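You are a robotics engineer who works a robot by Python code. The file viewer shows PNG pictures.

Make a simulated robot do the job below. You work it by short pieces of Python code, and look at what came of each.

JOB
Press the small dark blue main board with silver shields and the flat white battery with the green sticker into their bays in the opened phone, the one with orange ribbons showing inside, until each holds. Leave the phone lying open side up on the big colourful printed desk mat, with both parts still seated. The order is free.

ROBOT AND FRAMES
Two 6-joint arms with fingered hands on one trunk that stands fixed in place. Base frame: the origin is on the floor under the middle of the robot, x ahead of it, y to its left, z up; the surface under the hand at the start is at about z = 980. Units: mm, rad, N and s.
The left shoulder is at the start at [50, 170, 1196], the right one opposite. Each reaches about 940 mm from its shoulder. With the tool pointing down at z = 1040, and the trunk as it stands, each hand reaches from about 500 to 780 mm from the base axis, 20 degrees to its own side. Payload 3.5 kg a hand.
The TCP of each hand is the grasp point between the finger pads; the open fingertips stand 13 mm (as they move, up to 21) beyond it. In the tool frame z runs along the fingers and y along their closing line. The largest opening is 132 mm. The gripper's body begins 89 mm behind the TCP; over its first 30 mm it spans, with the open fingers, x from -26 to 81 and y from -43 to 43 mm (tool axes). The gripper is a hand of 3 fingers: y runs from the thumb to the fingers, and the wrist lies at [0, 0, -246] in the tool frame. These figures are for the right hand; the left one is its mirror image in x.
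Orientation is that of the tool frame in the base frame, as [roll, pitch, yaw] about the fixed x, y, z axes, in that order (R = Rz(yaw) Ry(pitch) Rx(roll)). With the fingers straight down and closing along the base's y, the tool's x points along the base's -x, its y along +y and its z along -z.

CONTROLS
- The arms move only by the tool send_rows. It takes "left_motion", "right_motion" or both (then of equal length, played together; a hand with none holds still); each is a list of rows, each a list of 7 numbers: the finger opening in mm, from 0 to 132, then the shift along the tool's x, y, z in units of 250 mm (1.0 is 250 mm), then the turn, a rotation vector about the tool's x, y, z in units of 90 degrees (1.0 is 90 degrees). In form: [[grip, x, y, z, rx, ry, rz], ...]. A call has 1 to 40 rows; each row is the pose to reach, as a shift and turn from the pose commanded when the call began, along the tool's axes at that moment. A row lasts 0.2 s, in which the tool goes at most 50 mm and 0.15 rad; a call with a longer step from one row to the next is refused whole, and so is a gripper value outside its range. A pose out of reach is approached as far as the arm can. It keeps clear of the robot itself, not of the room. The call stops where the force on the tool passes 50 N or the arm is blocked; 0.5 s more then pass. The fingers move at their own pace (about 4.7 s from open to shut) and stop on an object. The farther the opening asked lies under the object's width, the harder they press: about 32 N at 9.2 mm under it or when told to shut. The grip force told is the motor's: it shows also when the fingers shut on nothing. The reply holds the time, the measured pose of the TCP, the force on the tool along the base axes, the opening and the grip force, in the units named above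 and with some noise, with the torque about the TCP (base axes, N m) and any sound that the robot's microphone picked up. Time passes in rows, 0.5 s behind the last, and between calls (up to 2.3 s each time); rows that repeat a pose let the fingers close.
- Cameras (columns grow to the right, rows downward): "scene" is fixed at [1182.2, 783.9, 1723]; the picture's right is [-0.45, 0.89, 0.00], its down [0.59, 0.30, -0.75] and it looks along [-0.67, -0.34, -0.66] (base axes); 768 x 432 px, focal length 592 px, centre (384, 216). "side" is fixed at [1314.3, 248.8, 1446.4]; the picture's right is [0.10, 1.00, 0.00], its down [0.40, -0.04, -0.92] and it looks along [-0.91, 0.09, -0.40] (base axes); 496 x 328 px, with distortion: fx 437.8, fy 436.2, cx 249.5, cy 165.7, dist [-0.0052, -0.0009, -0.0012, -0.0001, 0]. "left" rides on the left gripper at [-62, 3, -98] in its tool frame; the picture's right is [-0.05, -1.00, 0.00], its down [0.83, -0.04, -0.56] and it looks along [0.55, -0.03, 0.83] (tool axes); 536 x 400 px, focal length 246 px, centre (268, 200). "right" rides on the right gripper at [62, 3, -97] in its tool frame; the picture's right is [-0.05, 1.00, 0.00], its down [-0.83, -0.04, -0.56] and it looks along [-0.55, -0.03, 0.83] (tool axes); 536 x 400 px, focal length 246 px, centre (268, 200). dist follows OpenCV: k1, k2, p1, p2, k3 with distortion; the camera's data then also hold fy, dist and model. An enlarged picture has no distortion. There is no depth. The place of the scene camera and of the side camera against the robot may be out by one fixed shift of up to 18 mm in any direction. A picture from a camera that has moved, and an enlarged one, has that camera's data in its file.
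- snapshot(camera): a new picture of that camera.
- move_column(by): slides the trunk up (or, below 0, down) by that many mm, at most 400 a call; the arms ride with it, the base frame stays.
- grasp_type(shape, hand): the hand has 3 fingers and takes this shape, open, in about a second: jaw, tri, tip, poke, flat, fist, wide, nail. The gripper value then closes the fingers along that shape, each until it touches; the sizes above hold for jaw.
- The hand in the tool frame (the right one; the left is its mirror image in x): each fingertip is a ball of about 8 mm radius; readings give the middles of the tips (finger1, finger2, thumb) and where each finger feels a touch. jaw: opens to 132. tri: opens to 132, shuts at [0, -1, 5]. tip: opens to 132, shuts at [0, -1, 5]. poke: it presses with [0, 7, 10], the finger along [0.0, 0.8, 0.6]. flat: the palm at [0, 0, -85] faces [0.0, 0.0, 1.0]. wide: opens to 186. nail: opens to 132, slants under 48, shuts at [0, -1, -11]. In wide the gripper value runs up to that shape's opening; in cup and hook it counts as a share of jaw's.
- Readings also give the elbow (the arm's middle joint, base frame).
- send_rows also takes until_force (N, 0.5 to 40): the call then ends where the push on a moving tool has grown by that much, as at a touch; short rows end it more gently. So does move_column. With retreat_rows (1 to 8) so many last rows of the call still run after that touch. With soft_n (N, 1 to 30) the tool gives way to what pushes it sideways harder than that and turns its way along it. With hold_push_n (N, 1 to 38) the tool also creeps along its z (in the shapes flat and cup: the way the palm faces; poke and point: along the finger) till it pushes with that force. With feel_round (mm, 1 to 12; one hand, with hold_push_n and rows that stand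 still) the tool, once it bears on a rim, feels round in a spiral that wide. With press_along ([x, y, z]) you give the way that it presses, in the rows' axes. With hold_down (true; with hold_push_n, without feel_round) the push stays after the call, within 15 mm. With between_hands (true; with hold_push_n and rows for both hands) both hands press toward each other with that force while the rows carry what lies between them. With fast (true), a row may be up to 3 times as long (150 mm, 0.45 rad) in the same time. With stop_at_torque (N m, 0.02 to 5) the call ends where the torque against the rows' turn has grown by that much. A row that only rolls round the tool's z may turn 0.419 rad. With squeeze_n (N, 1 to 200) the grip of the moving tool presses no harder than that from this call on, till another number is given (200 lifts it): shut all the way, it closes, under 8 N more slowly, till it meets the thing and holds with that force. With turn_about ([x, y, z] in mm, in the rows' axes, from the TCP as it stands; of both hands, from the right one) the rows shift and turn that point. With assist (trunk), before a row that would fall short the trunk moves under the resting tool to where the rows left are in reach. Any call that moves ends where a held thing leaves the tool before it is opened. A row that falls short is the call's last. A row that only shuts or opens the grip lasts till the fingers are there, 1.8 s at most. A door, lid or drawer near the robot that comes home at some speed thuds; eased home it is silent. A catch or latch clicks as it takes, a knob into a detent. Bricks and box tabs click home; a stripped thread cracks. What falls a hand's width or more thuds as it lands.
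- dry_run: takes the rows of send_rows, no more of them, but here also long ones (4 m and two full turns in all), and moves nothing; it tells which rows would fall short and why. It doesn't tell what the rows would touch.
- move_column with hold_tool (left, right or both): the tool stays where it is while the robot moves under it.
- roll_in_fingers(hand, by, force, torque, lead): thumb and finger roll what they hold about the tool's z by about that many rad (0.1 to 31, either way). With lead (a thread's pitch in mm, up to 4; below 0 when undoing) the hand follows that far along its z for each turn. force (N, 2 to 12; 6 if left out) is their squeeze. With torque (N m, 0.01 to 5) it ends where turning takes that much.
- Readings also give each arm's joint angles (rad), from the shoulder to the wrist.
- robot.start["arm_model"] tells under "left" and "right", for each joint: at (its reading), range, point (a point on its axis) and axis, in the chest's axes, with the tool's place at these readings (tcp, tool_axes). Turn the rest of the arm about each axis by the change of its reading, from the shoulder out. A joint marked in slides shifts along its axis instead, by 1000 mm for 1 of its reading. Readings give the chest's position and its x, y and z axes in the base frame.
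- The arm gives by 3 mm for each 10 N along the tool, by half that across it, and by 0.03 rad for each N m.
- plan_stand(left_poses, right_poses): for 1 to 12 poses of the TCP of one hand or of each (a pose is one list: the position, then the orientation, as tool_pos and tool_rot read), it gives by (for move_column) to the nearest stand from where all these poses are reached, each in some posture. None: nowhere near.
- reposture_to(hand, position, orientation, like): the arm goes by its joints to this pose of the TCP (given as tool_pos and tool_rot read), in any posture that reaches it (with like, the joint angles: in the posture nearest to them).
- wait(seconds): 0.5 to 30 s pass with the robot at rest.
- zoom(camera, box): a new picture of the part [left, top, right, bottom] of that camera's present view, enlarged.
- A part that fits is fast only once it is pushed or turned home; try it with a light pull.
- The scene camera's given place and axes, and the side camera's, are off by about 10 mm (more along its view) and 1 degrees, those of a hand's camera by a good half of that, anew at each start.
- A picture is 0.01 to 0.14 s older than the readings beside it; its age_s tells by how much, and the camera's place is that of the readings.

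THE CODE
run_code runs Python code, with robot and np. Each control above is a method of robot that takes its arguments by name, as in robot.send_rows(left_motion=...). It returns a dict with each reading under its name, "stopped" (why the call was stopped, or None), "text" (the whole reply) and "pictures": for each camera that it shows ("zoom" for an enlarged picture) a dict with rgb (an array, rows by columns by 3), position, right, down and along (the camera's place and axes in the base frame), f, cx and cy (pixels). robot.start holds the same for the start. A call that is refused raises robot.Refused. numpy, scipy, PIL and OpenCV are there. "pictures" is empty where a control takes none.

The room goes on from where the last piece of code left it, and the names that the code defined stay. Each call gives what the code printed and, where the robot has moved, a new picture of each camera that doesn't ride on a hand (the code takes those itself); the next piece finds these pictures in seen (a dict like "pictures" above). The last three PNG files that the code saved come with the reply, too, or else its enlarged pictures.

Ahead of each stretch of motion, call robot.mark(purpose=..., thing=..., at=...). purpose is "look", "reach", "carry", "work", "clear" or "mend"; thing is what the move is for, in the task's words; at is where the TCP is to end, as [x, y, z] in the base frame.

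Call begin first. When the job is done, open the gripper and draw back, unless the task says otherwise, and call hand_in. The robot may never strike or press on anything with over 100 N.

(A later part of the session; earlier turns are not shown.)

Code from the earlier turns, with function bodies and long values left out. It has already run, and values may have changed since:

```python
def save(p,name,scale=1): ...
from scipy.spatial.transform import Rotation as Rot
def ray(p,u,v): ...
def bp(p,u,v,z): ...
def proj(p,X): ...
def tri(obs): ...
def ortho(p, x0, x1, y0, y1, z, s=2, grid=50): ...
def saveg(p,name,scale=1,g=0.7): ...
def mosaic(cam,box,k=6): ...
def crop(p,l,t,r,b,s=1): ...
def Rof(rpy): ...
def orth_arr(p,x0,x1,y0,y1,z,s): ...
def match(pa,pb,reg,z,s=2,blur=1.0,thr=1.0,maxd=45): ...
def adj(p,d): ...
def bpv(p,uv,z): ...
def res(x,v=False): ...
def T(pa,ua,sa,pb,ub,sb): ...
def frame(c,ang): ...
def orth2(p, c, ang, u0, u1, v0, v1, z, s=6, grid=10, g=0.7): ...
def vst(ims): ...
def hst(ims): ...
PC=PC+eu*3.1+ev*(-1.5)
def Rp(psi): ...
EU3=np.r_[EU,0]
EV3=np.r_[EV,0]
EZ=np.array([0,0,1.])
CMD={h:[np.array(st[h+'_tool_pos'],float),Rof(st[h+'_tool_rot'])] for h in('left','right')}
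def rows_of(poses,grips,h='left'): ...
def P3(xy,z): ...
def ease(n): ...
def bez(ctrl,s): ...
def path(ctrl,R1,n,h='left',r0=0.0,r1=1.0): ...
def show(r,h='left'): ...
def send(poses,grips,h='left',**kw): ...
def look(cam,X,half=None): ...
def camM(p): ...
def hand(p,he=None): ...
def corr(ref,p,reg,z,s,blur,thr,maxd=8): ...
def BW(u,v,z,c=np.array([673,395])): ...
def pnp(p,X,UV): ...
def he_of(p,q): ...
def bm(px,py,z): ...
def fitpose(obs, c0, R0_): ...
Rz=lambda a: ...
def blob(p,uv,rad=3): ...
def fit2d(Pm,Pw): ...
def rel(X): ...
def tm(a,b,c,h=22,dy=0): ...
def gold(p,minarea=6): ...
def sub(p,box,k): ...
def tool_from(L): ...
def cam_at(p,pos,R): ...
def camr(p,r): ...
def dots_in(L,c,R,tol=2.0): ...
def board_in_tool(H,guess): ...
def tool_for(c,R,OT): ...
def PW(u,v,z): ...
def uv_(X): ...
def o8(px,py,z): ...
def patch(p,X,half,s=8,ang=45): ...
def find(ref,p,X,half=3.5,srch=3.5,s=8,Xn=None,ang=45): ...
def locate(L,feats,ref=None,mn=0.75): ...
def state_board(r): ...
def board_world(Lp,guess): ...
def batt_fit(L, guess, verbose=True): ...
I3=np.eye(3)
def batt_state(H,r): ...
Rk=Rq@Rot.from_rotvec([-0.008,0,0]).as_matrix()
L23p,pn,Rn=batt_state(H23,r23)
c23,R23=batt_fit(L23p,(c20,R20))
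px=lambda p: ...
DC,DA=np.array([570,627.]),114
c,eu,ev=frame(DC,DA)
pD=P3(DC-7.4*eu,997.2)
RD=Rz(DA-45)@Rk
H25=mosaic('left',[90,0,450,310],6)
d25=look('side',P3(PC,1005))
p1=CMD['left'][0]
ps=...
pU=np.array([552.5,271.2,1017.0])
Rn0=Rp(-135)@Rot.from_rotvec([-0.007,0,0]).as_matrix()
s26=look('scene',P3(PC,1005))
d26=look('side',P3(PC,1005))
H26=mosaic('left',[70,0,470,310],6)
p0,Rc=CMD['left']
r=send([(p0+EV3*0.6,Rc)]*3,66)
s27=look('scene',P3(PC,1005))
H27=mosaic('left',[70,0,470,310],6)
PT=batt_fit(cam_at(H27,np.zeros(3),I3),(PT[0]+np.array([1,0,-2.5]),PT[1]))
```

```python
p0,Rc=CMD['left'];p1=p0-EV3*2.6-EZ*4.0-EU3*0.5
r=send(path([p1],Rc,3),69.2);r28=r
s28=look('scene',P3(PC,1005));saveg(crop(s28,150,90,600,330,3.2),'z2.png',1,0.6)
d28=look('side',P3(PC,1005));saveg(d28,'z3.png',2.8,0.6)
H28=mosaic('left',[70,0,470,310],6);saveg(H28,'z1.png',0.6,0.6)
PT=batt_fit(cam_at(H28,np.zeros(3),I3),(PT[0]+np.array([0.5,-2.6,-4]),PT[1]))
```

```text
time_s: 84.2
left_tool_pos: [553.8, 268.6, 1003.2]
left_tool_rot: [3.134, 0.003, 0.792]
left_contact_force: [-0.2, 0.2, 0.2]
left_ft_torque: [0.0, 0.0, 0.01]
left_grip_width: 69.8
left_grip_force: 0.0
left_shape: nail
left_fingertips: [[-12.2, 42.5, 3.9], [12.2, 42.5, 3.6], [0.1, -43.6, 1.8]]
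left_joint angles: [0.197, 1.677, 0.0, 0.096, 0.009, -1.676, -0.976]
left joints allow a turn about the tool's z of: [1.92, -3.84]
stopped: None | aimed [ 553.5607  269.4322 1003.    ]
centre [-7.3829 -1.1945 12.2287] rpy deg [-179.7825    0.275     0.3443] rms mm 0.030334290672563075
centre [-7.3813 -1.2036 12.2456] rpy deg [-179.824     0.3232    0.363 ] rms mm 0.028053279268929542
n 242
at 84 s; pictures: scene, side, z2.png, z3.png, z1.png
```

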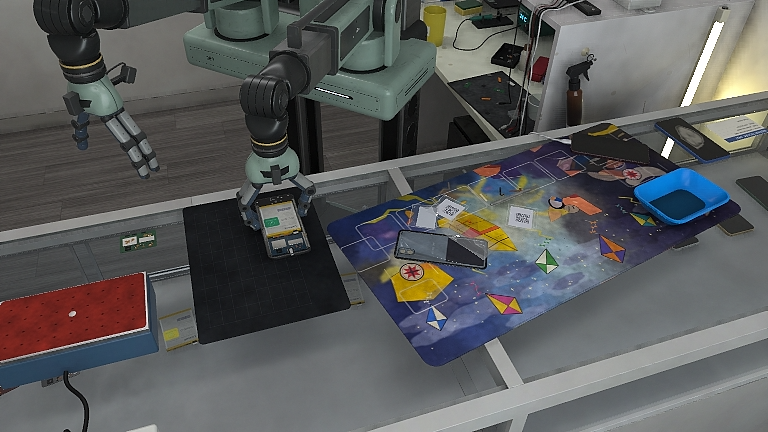

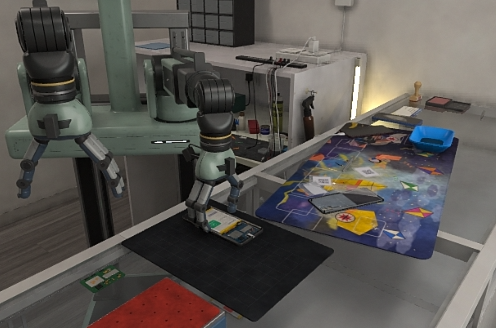

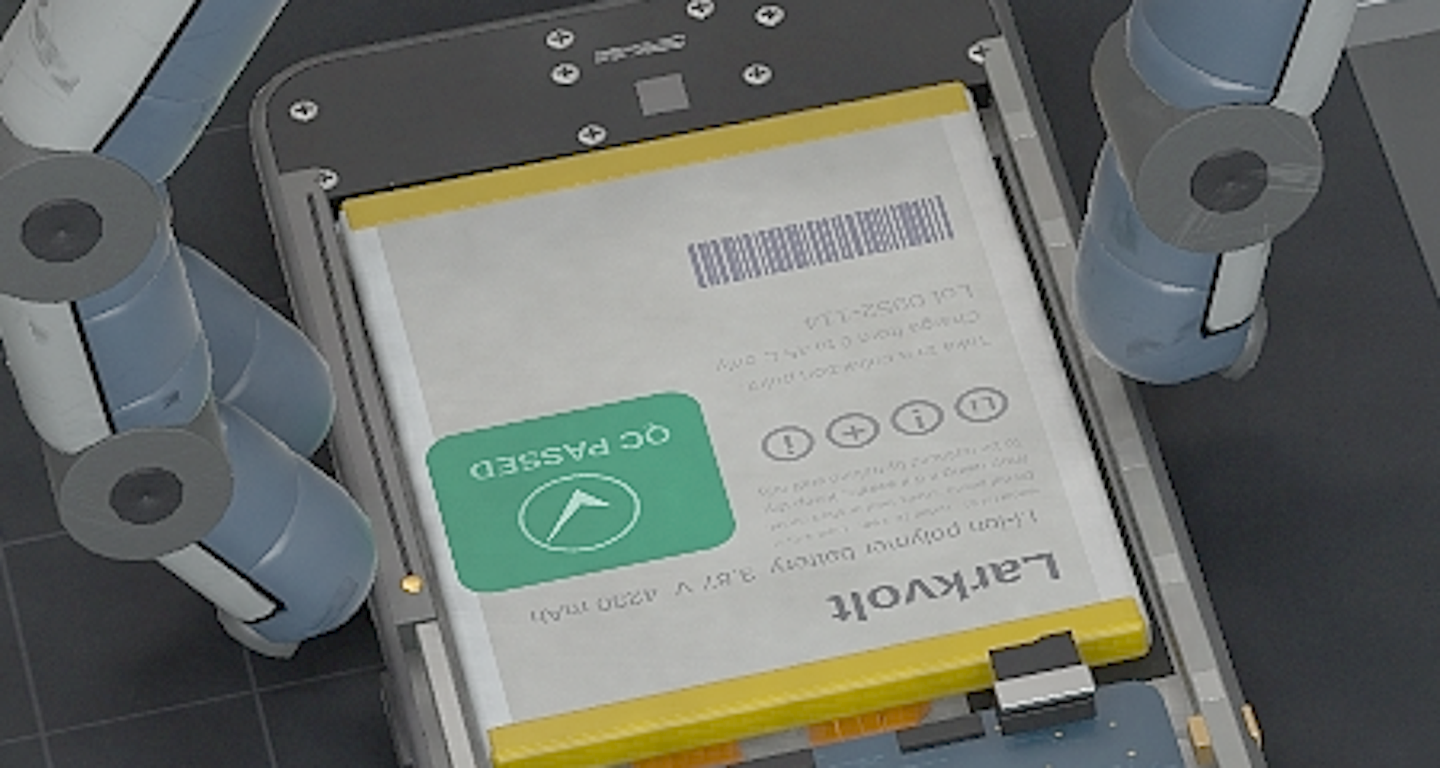

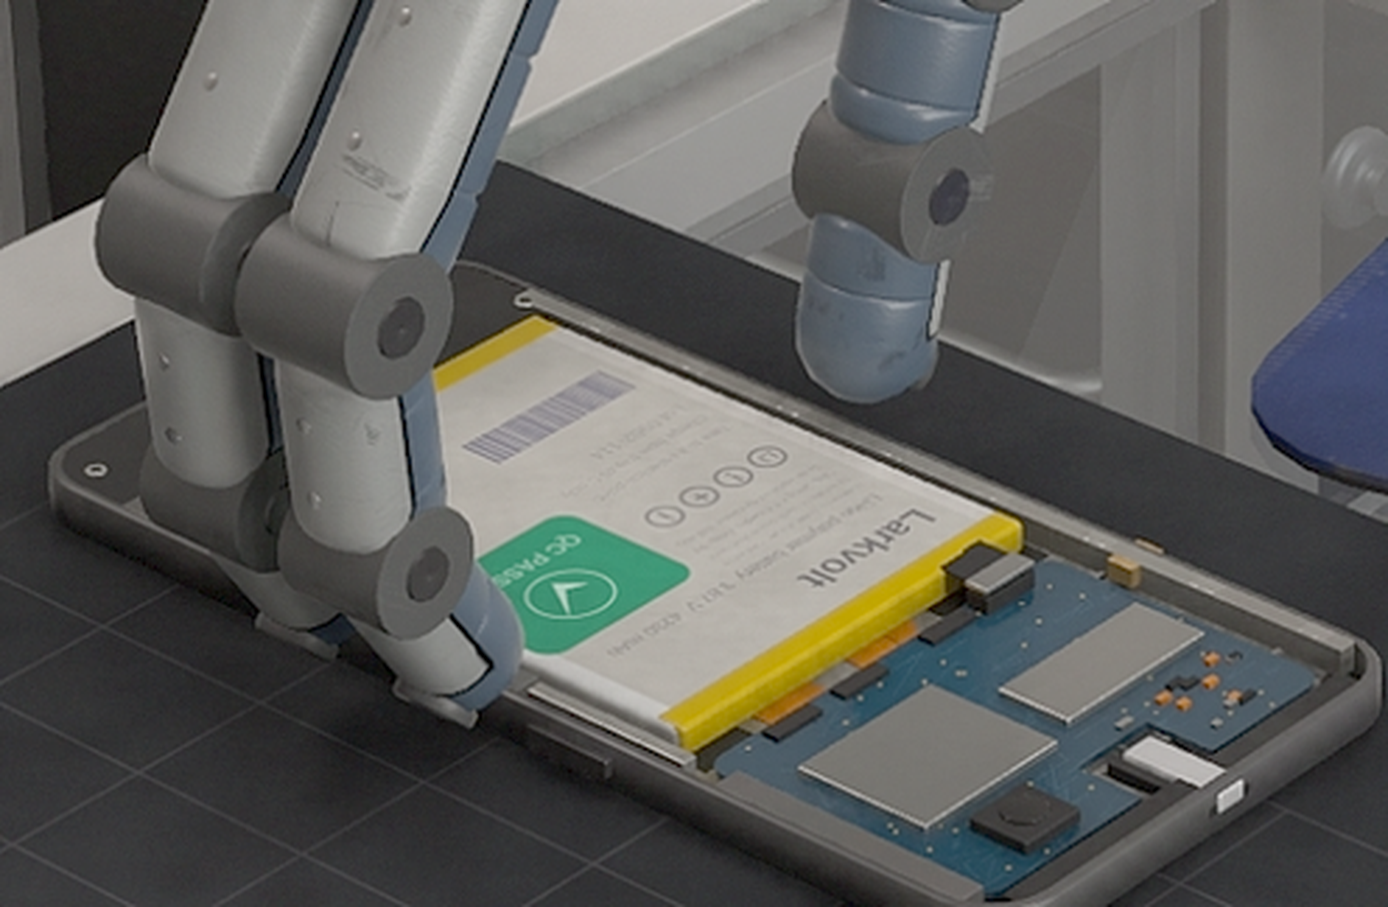

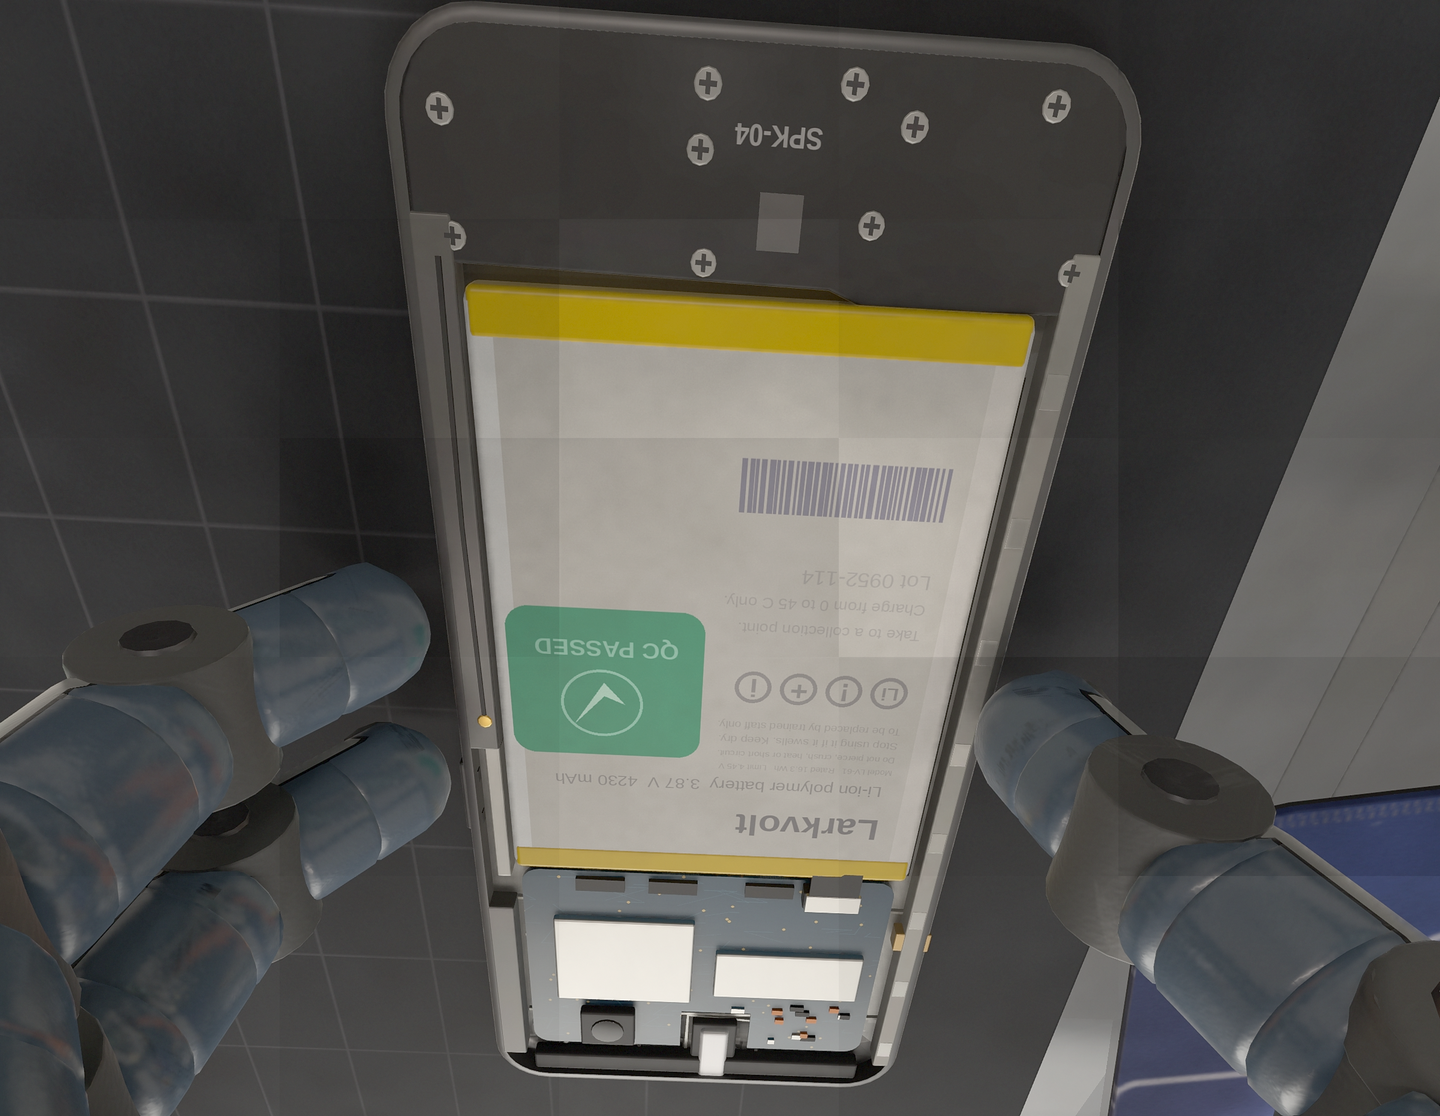

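```python
p0,Rc=CMD['left'];p1=p0-EZ*2.0
r=send(path([p1],Rc,4),[72.4,72.4,66.85,66.85]);r29=r
s29=look('scene',P3(PC,1005));saveg(crop(s29,150,90,600,330,3.2),'z2.png',1,0.6)
d29=look('side',P3(PC,1005));saveg(d29,'z3.png',2.8,0.6)
H29=mosaic('left',[70,0,470,310],6);saveg(H29,'z1.png',0.6,0.6)
PT=batt_fit(cam_at(H29,np.zeros(3),I3),(PT[0]+np.array([0,0,-2]),PT[1]))
```

```text
time_s: 85.8
left_tool_pos: [554.8, 269.3, 1001.4]
left_tool_rot: [3.134, 0.003, 0.792]
left_contact_force: [0.2, 0.5, -0.2]
left_ft_torque: [0.0, 0.01, 0.0]
left_grip_width: 67.6
left_grip_force: 0.1
left_shape: nail
left_fingertips: [[-11.9, 35.5, 1.8], [11.3, 35.9, 2.8], [0.0, -32.9, 0.7]]
left_joint angles: [0.199, 1.676, 0.0, 0.096, 0.009, -1.674, -0.977]
left joints allow a turn about the tool's z of: [1.92, -3.84]
stopped: None | aimed [ 553.5607  269.4322 1001.    ]
centre [-7.9058 -1.1651 11.0495] rpy deg [-179.7582    0.2608    0.3392] rms mm 0.029828327502664252
centre [-7.9141 -1.1644 11.0402] rpy deg [-179.7724    0.2727    0.3427] rms mm 0.032185178984548805
n 240
at 86 s; pictures: scene, side, z2.png, z3.png, z1.png
```

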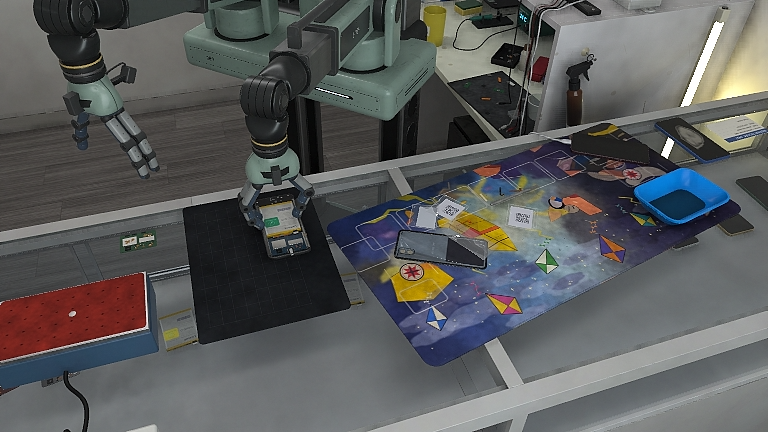

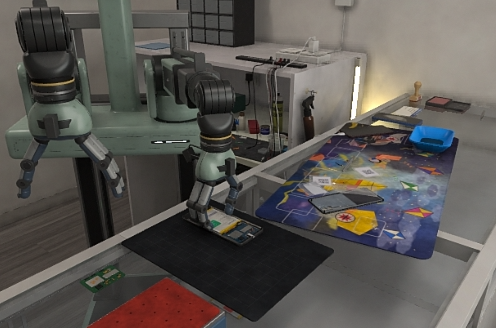

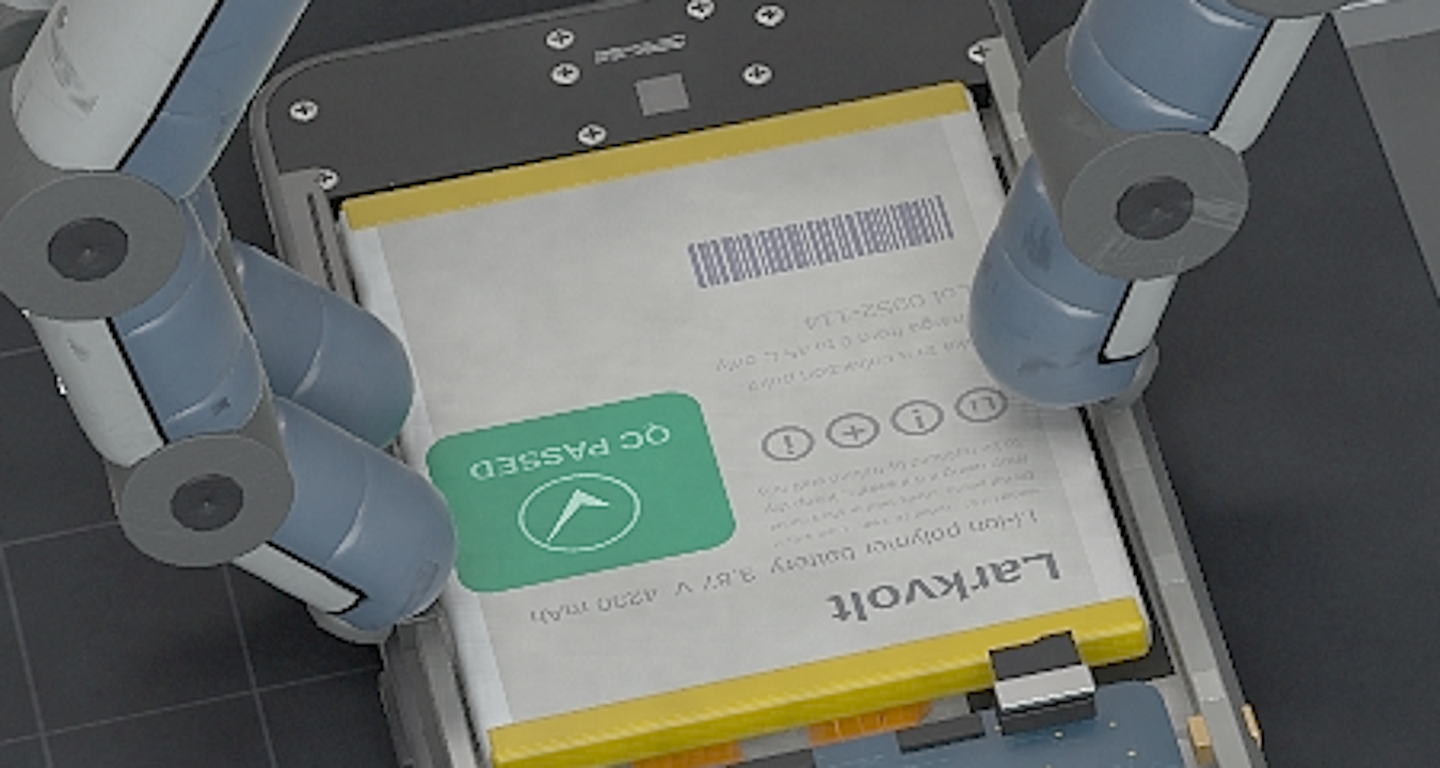

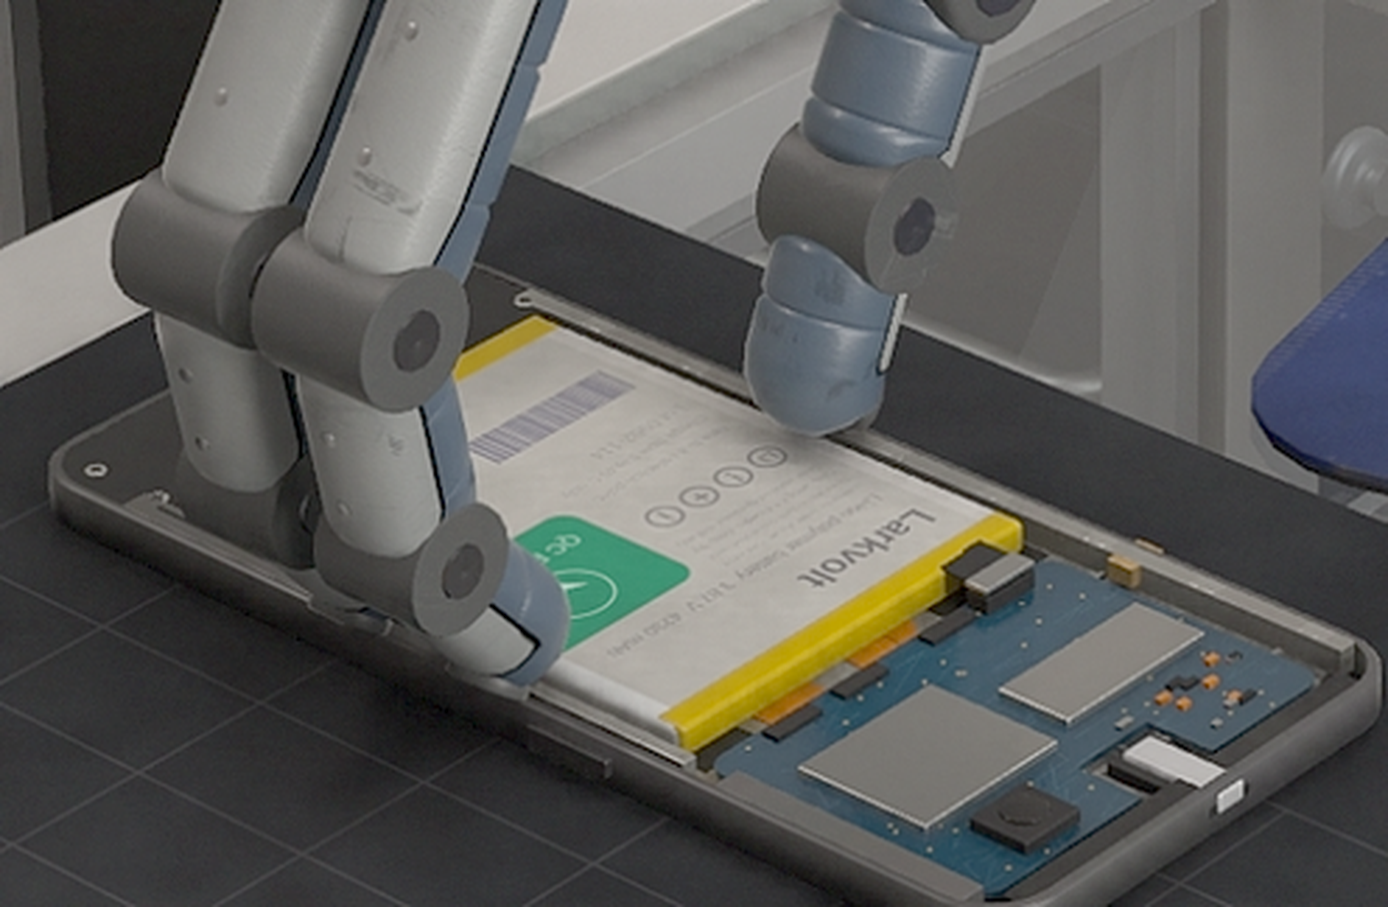

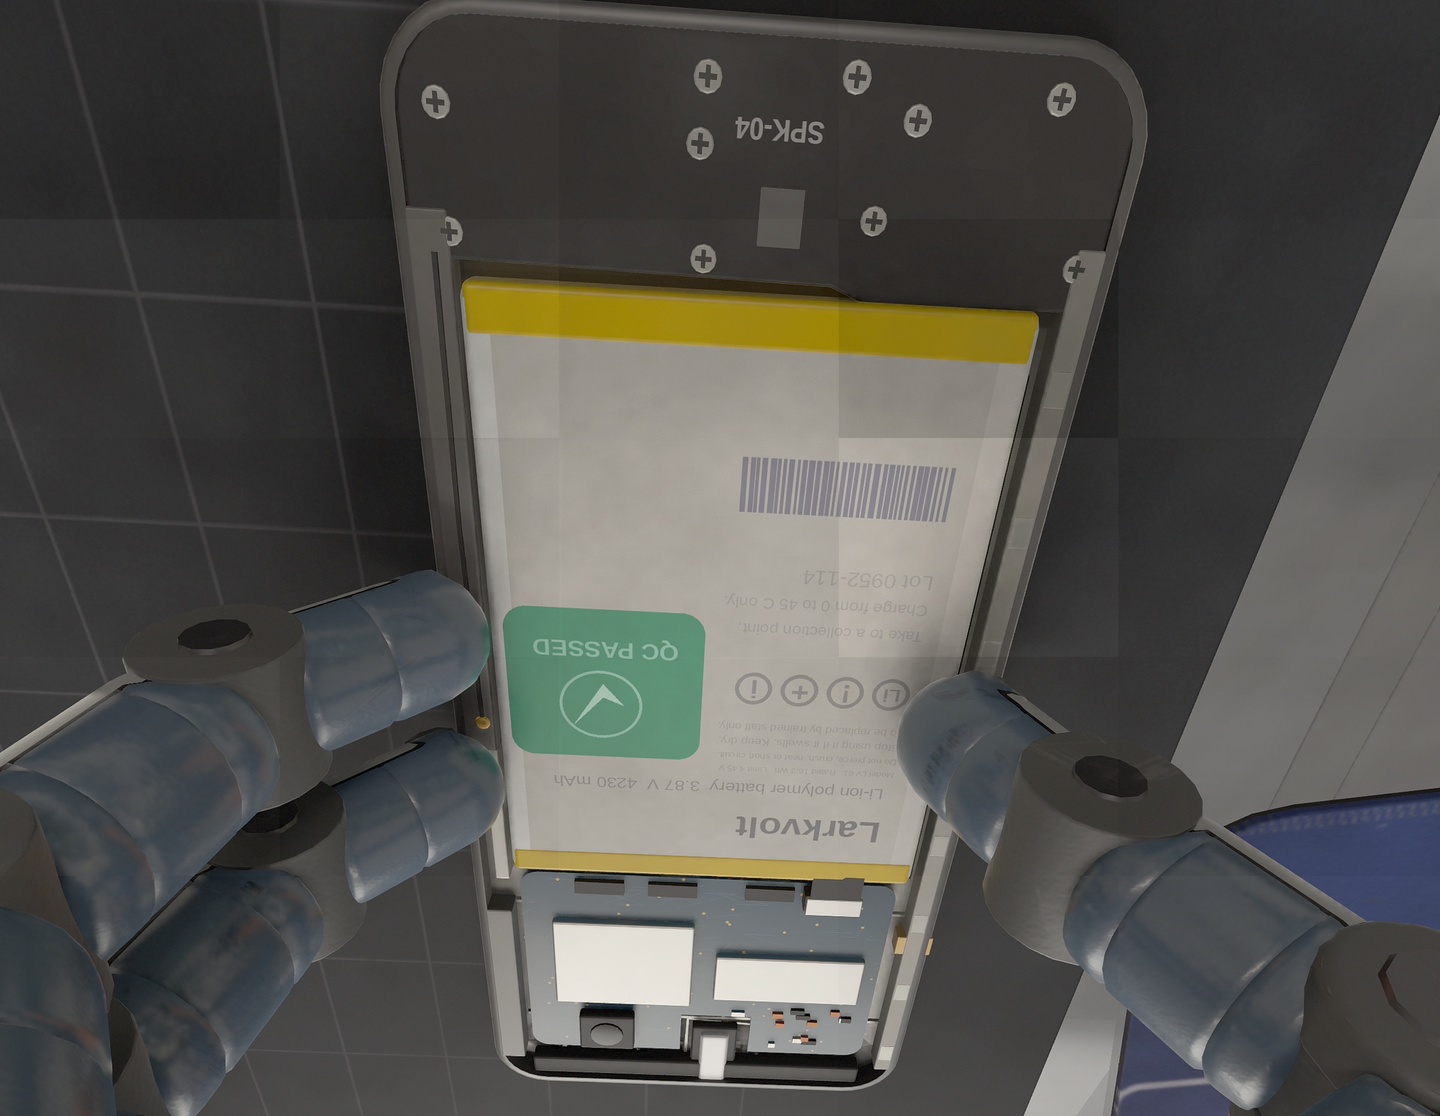

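```python
r=robot.wait(seconds=1.0);show(r)
s30=look('scene',P3(PC,1005));saveg(crop(s30,150,90,600,330,3.2),'z2.png',1,0.6)
```

```text
time_s: 86.8
left_tool_pos: [554.8, 269.3, 1001.4]
left_tool_rot: [3.134, 0.003, 0.792]
left_contact_force: [0.1, 0.5, 0.1]
left_mean force: [0.01, 0.24, -0.15]
left_ft_torque: [-0.04, -0.02, -0.01]
left_grip_width: 66.6
left_grip_force: 0.0
left_shape: nail
left_fingertips: [[-11.4, 40.9, 2.2], [11.8, 40.4, 2.3], [0.5, -42.0, 0.0]]
left_joint angles: [0.199, 1.676, 0.0, 0.096, 0.009, -1.674, -0.977]
at 87 s; pictures: scene, side, z2.png
```

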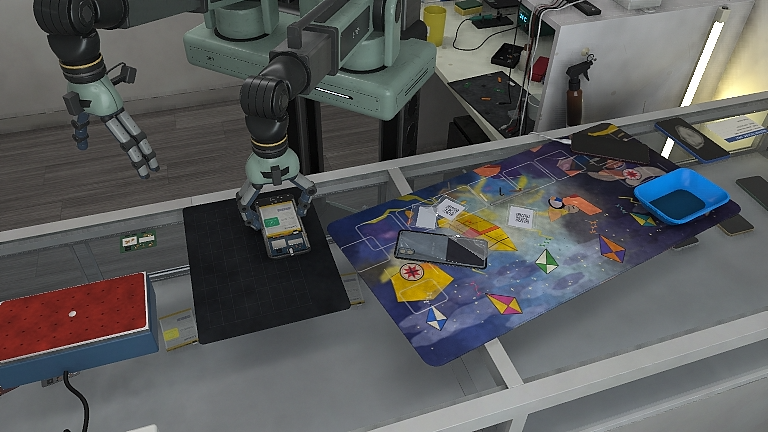

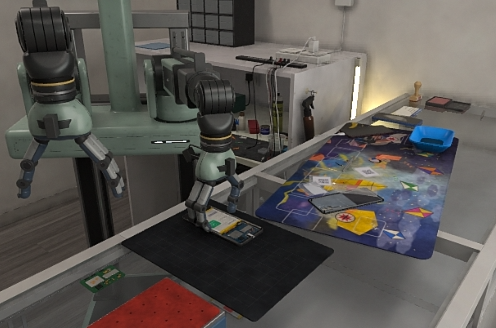

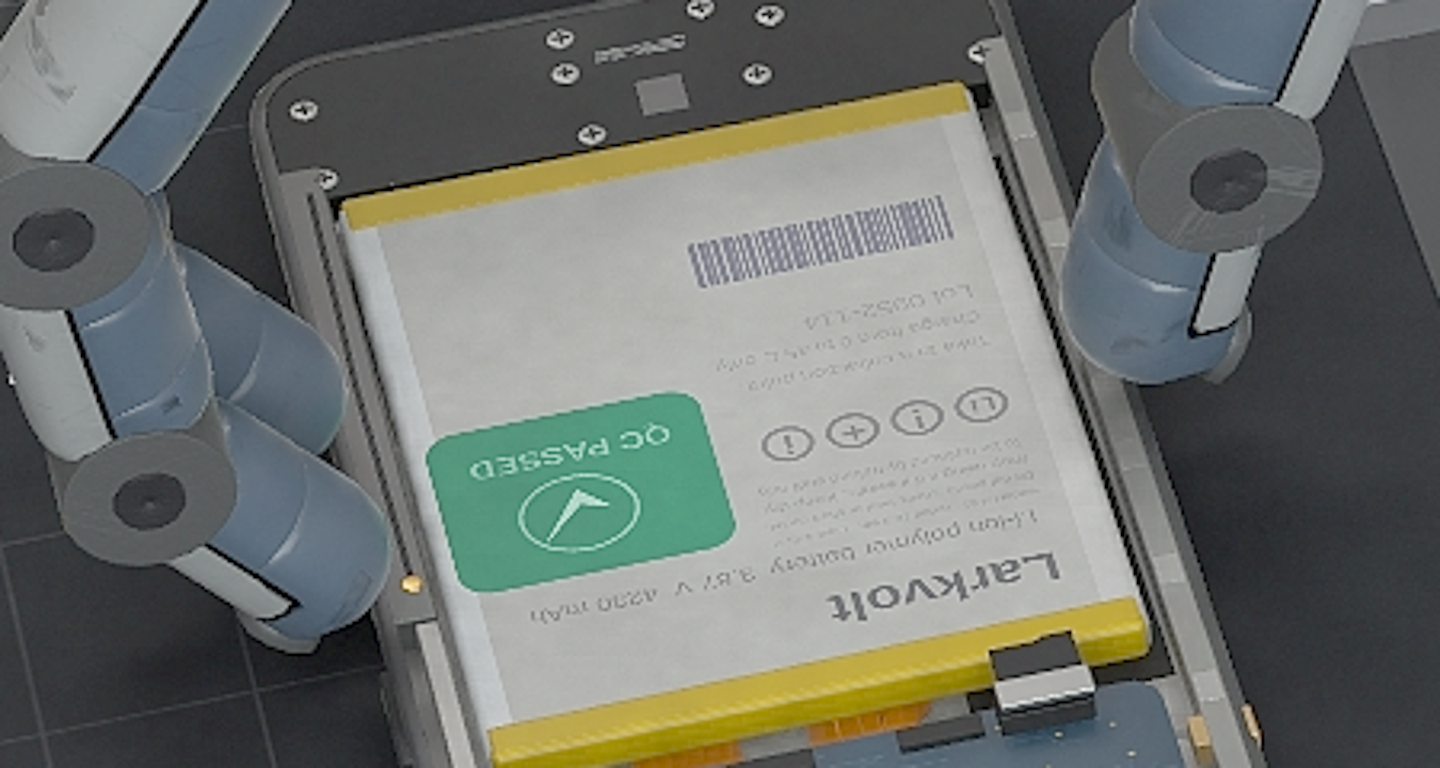

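```python
p0,Rc=CMD['left'];p1=p0-EZ*3.0+EV3*1.4
r=send(path([p1],Rc,7),62.8,squeeze_n=12);r31=r
s31=look('scene',P3(PC,1005));saveg(crop(s31,150,90,600,330,3.2),'z2.png',1,0.6)
d31=look('side',P3(PC,1005));saveg(d31,'z3.png',2.8,0.6)
H31=mosaic('left',[70,0,470,310],6);saveg(H31,'z1.png',0.6,0.6)
PT=batt_fit(cam_at(H31,np.zeros(3),I3),(PT[0]+np.array([0,1.4,-3]),PT[1]))
```

```text
time_s: 88.5
left_tool_pos: [552.7, 269.7, 998.7]
left_tool_rot: [3.134, 0.003, 0.792]
left_contact_force: [0.3, -0.2, 0.0]
left_ft_torque: [-0.01, 0.02, 0.01]
left_grip_width: 64.1
left_grip_force: 0.1
left_shape: nail
left_fingertips: [[-11.9, 34.4, -0.4], [11.0, 34.3, -0.2], [0.1, -32.6, -1.7]]
left_joint angles: [0.201, 1.669, 0.0, 0.094, 0.009, -1.667, -0.981]
left joints allow a turn about the tool's z of: [1.92, -3.84]
stopped: None | aimed [552.5707 270.4222 998.    ]
centre [-7.8663  0.5959  7.9314] rpy deg [-179.7934    0.3307    0.348 ] rms mm 0.0344249993293269
centre [-7.8736  0.6003  7.9078] rpy deg [-179.79      0.289     0.3455] rms mm 0.0335146735132393
n 209
at 89 s; pictures: scene, side, z2.png, z3.png, z1.png
```

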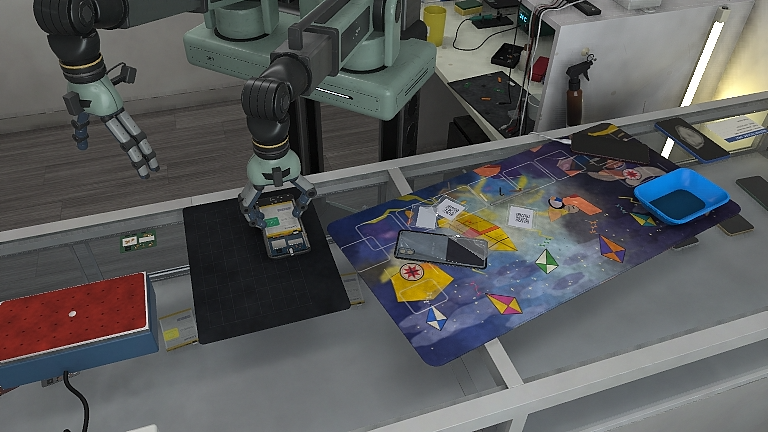

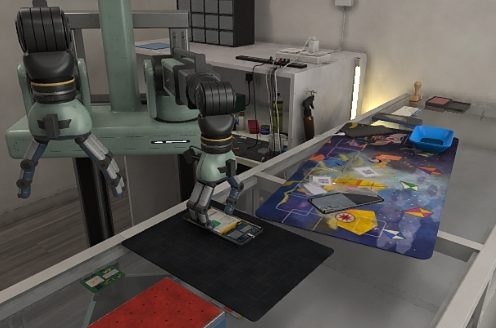

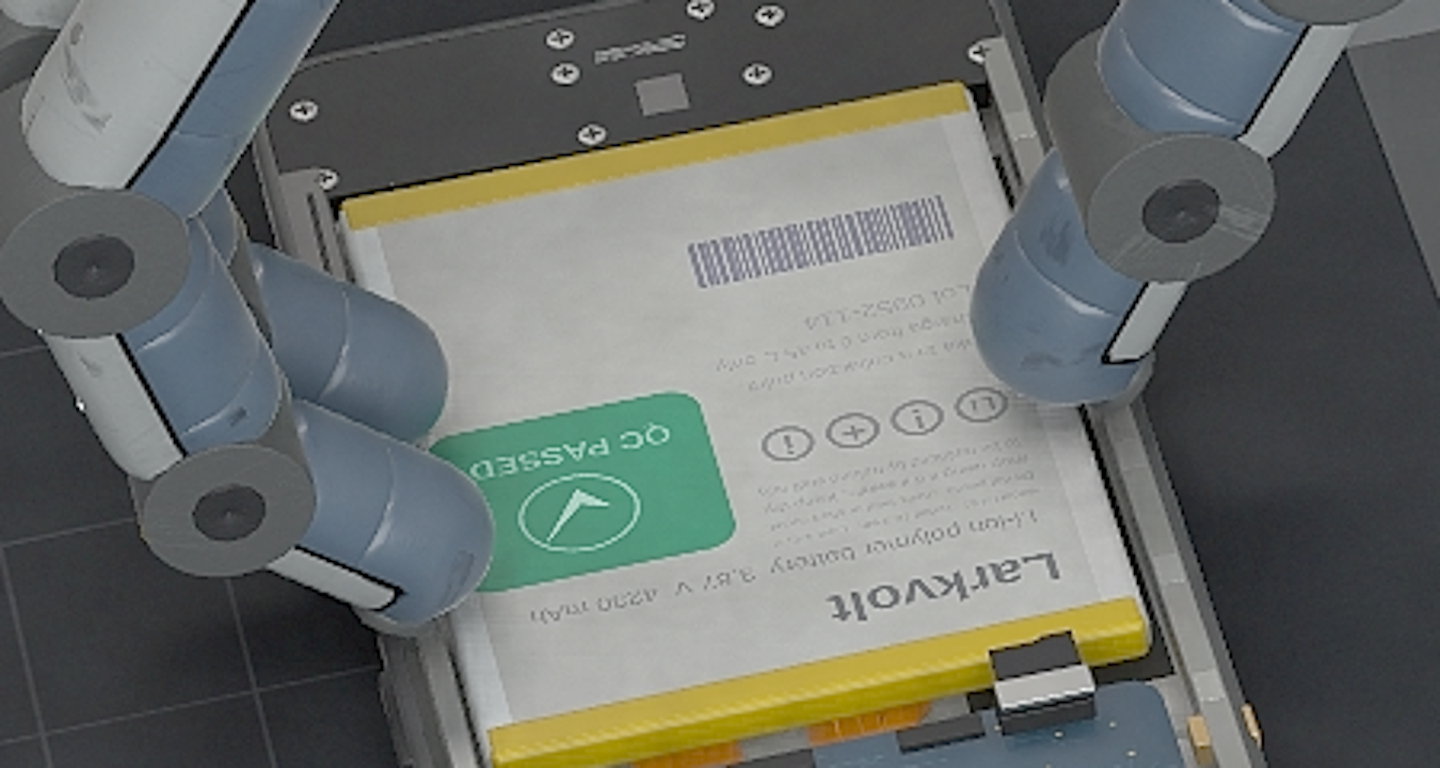

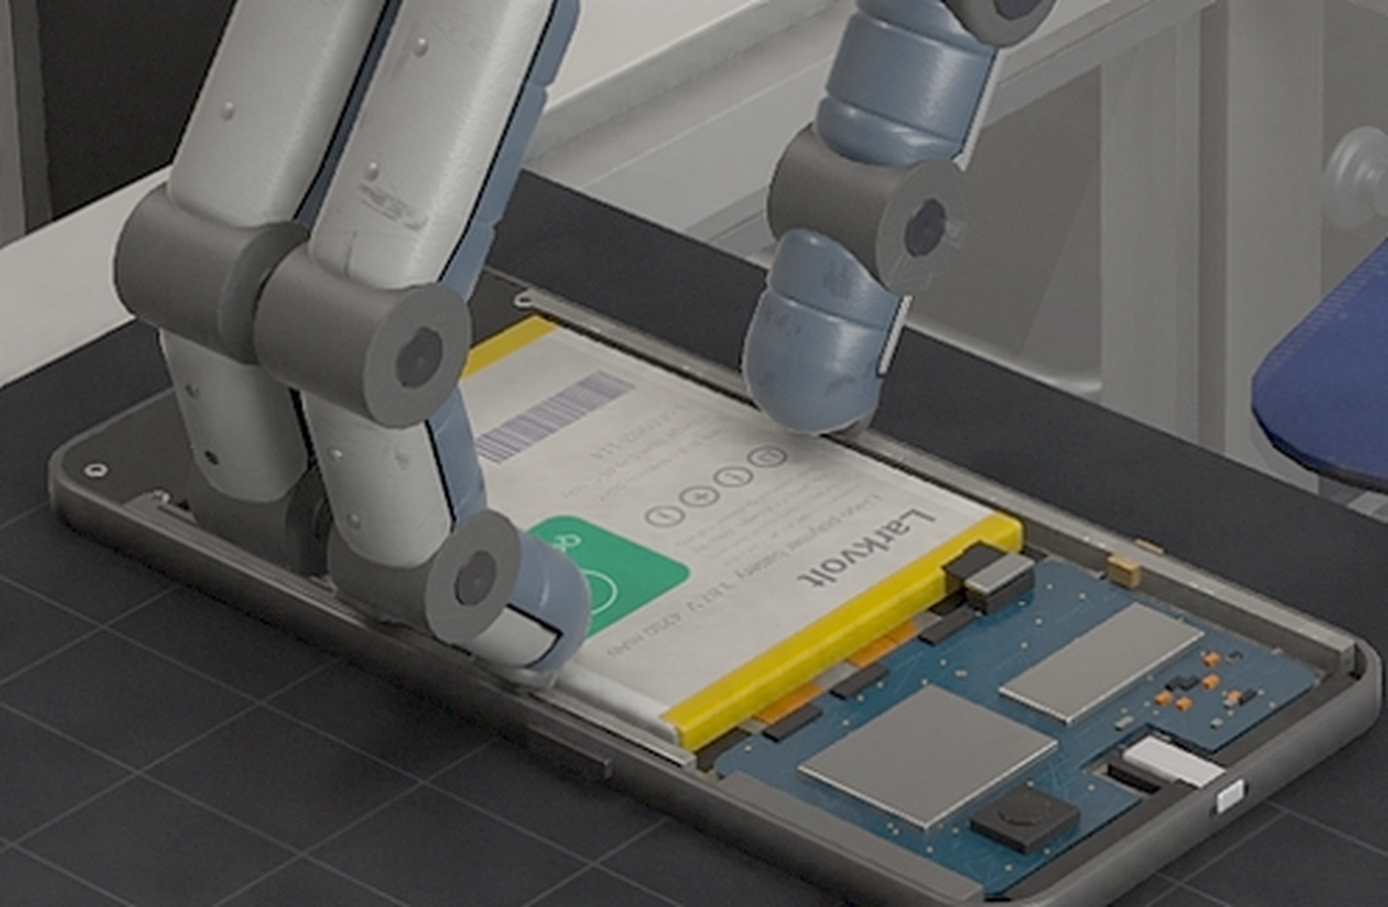

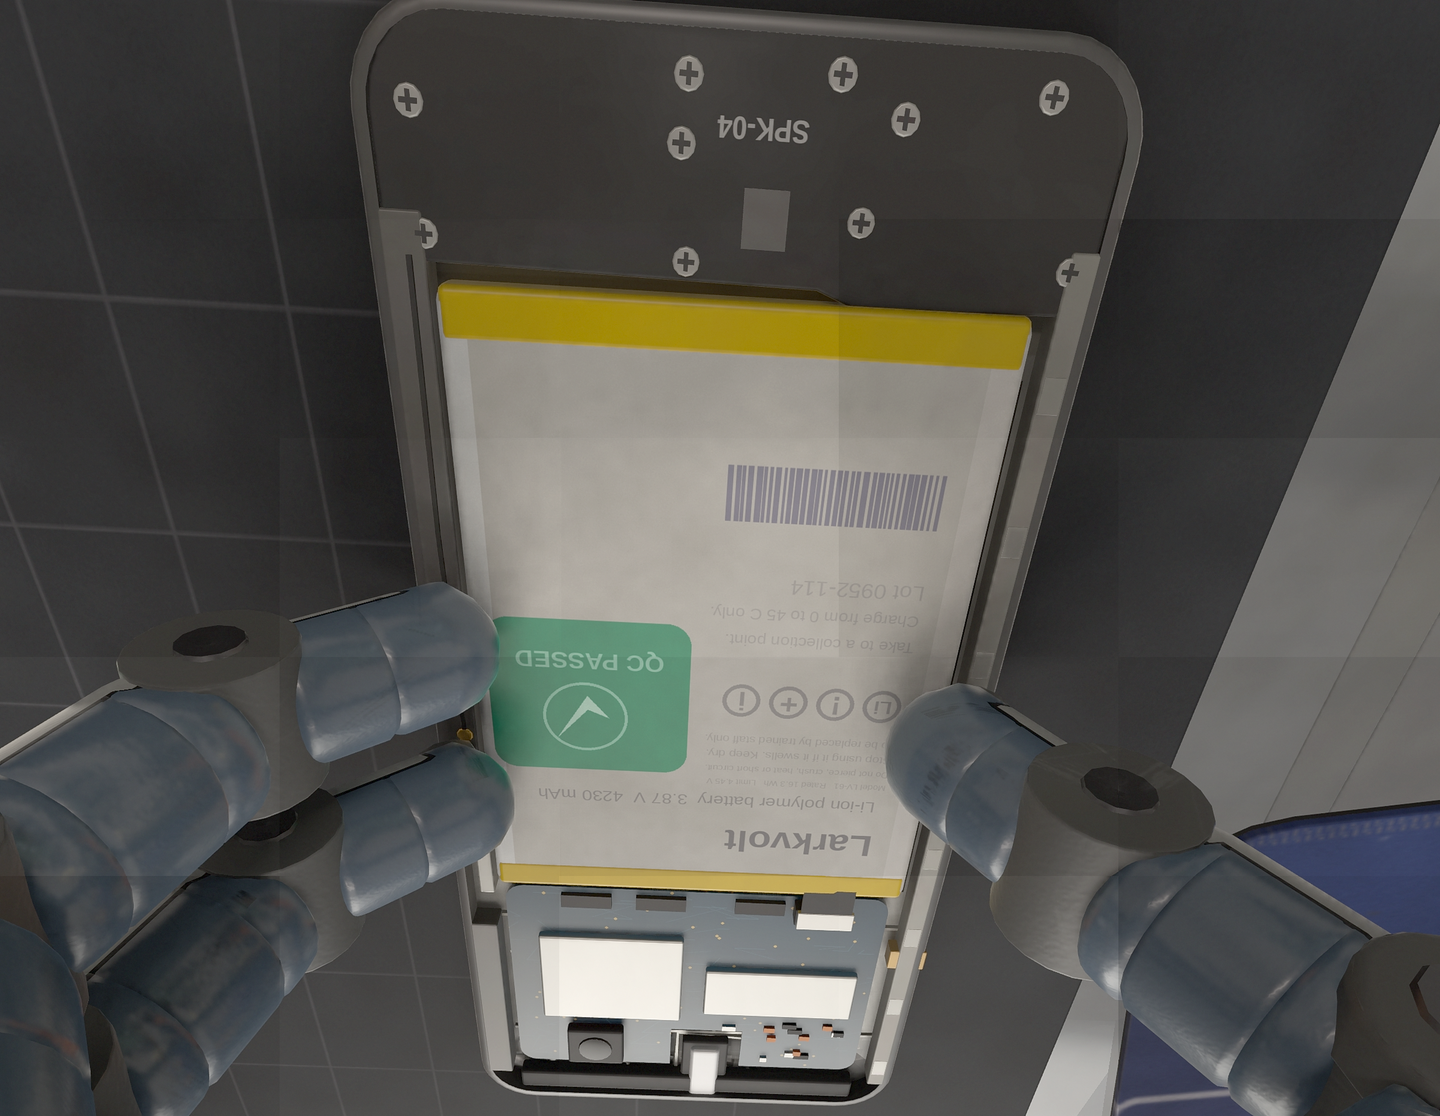

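```python
r=robot.wait(seconds=1.0);show(r)
s30=look('scene',P3(PC,1005));saveg(crop(s30,150,90,600,330,3.2),'z2.png',1,0.6)
d31=look('side',P3(PC,1005));saveg(d31,'z3.png',2.8,0.6)
```

```text
time_s: 89.5
left_tool_pos: [552.7, 269.7, 998.7]
left_tool_rot: [3.134, 0.003, 0.792]
left_contact_force: [0.0, 0.2, -0.2]
left_mean force: [-0.05, 0.04, 0.15]
left_ft_torque: [0.02, 0.01, -0.04]
left_grip_width: 62.9
left_grip_force: 0.0
left_shape: nail
left_fingertips: [[-11.9, 39.5, -0.9], [11.8, 39.5, 0.2], [0.3, -39.5, -1.1]]
left_joint angles: [0.201, 1.669, 0.0, 0.094, 0.009, -1.667, -0.981]
at 90 s; pictures: scene, side, z2.png, z3.png
```

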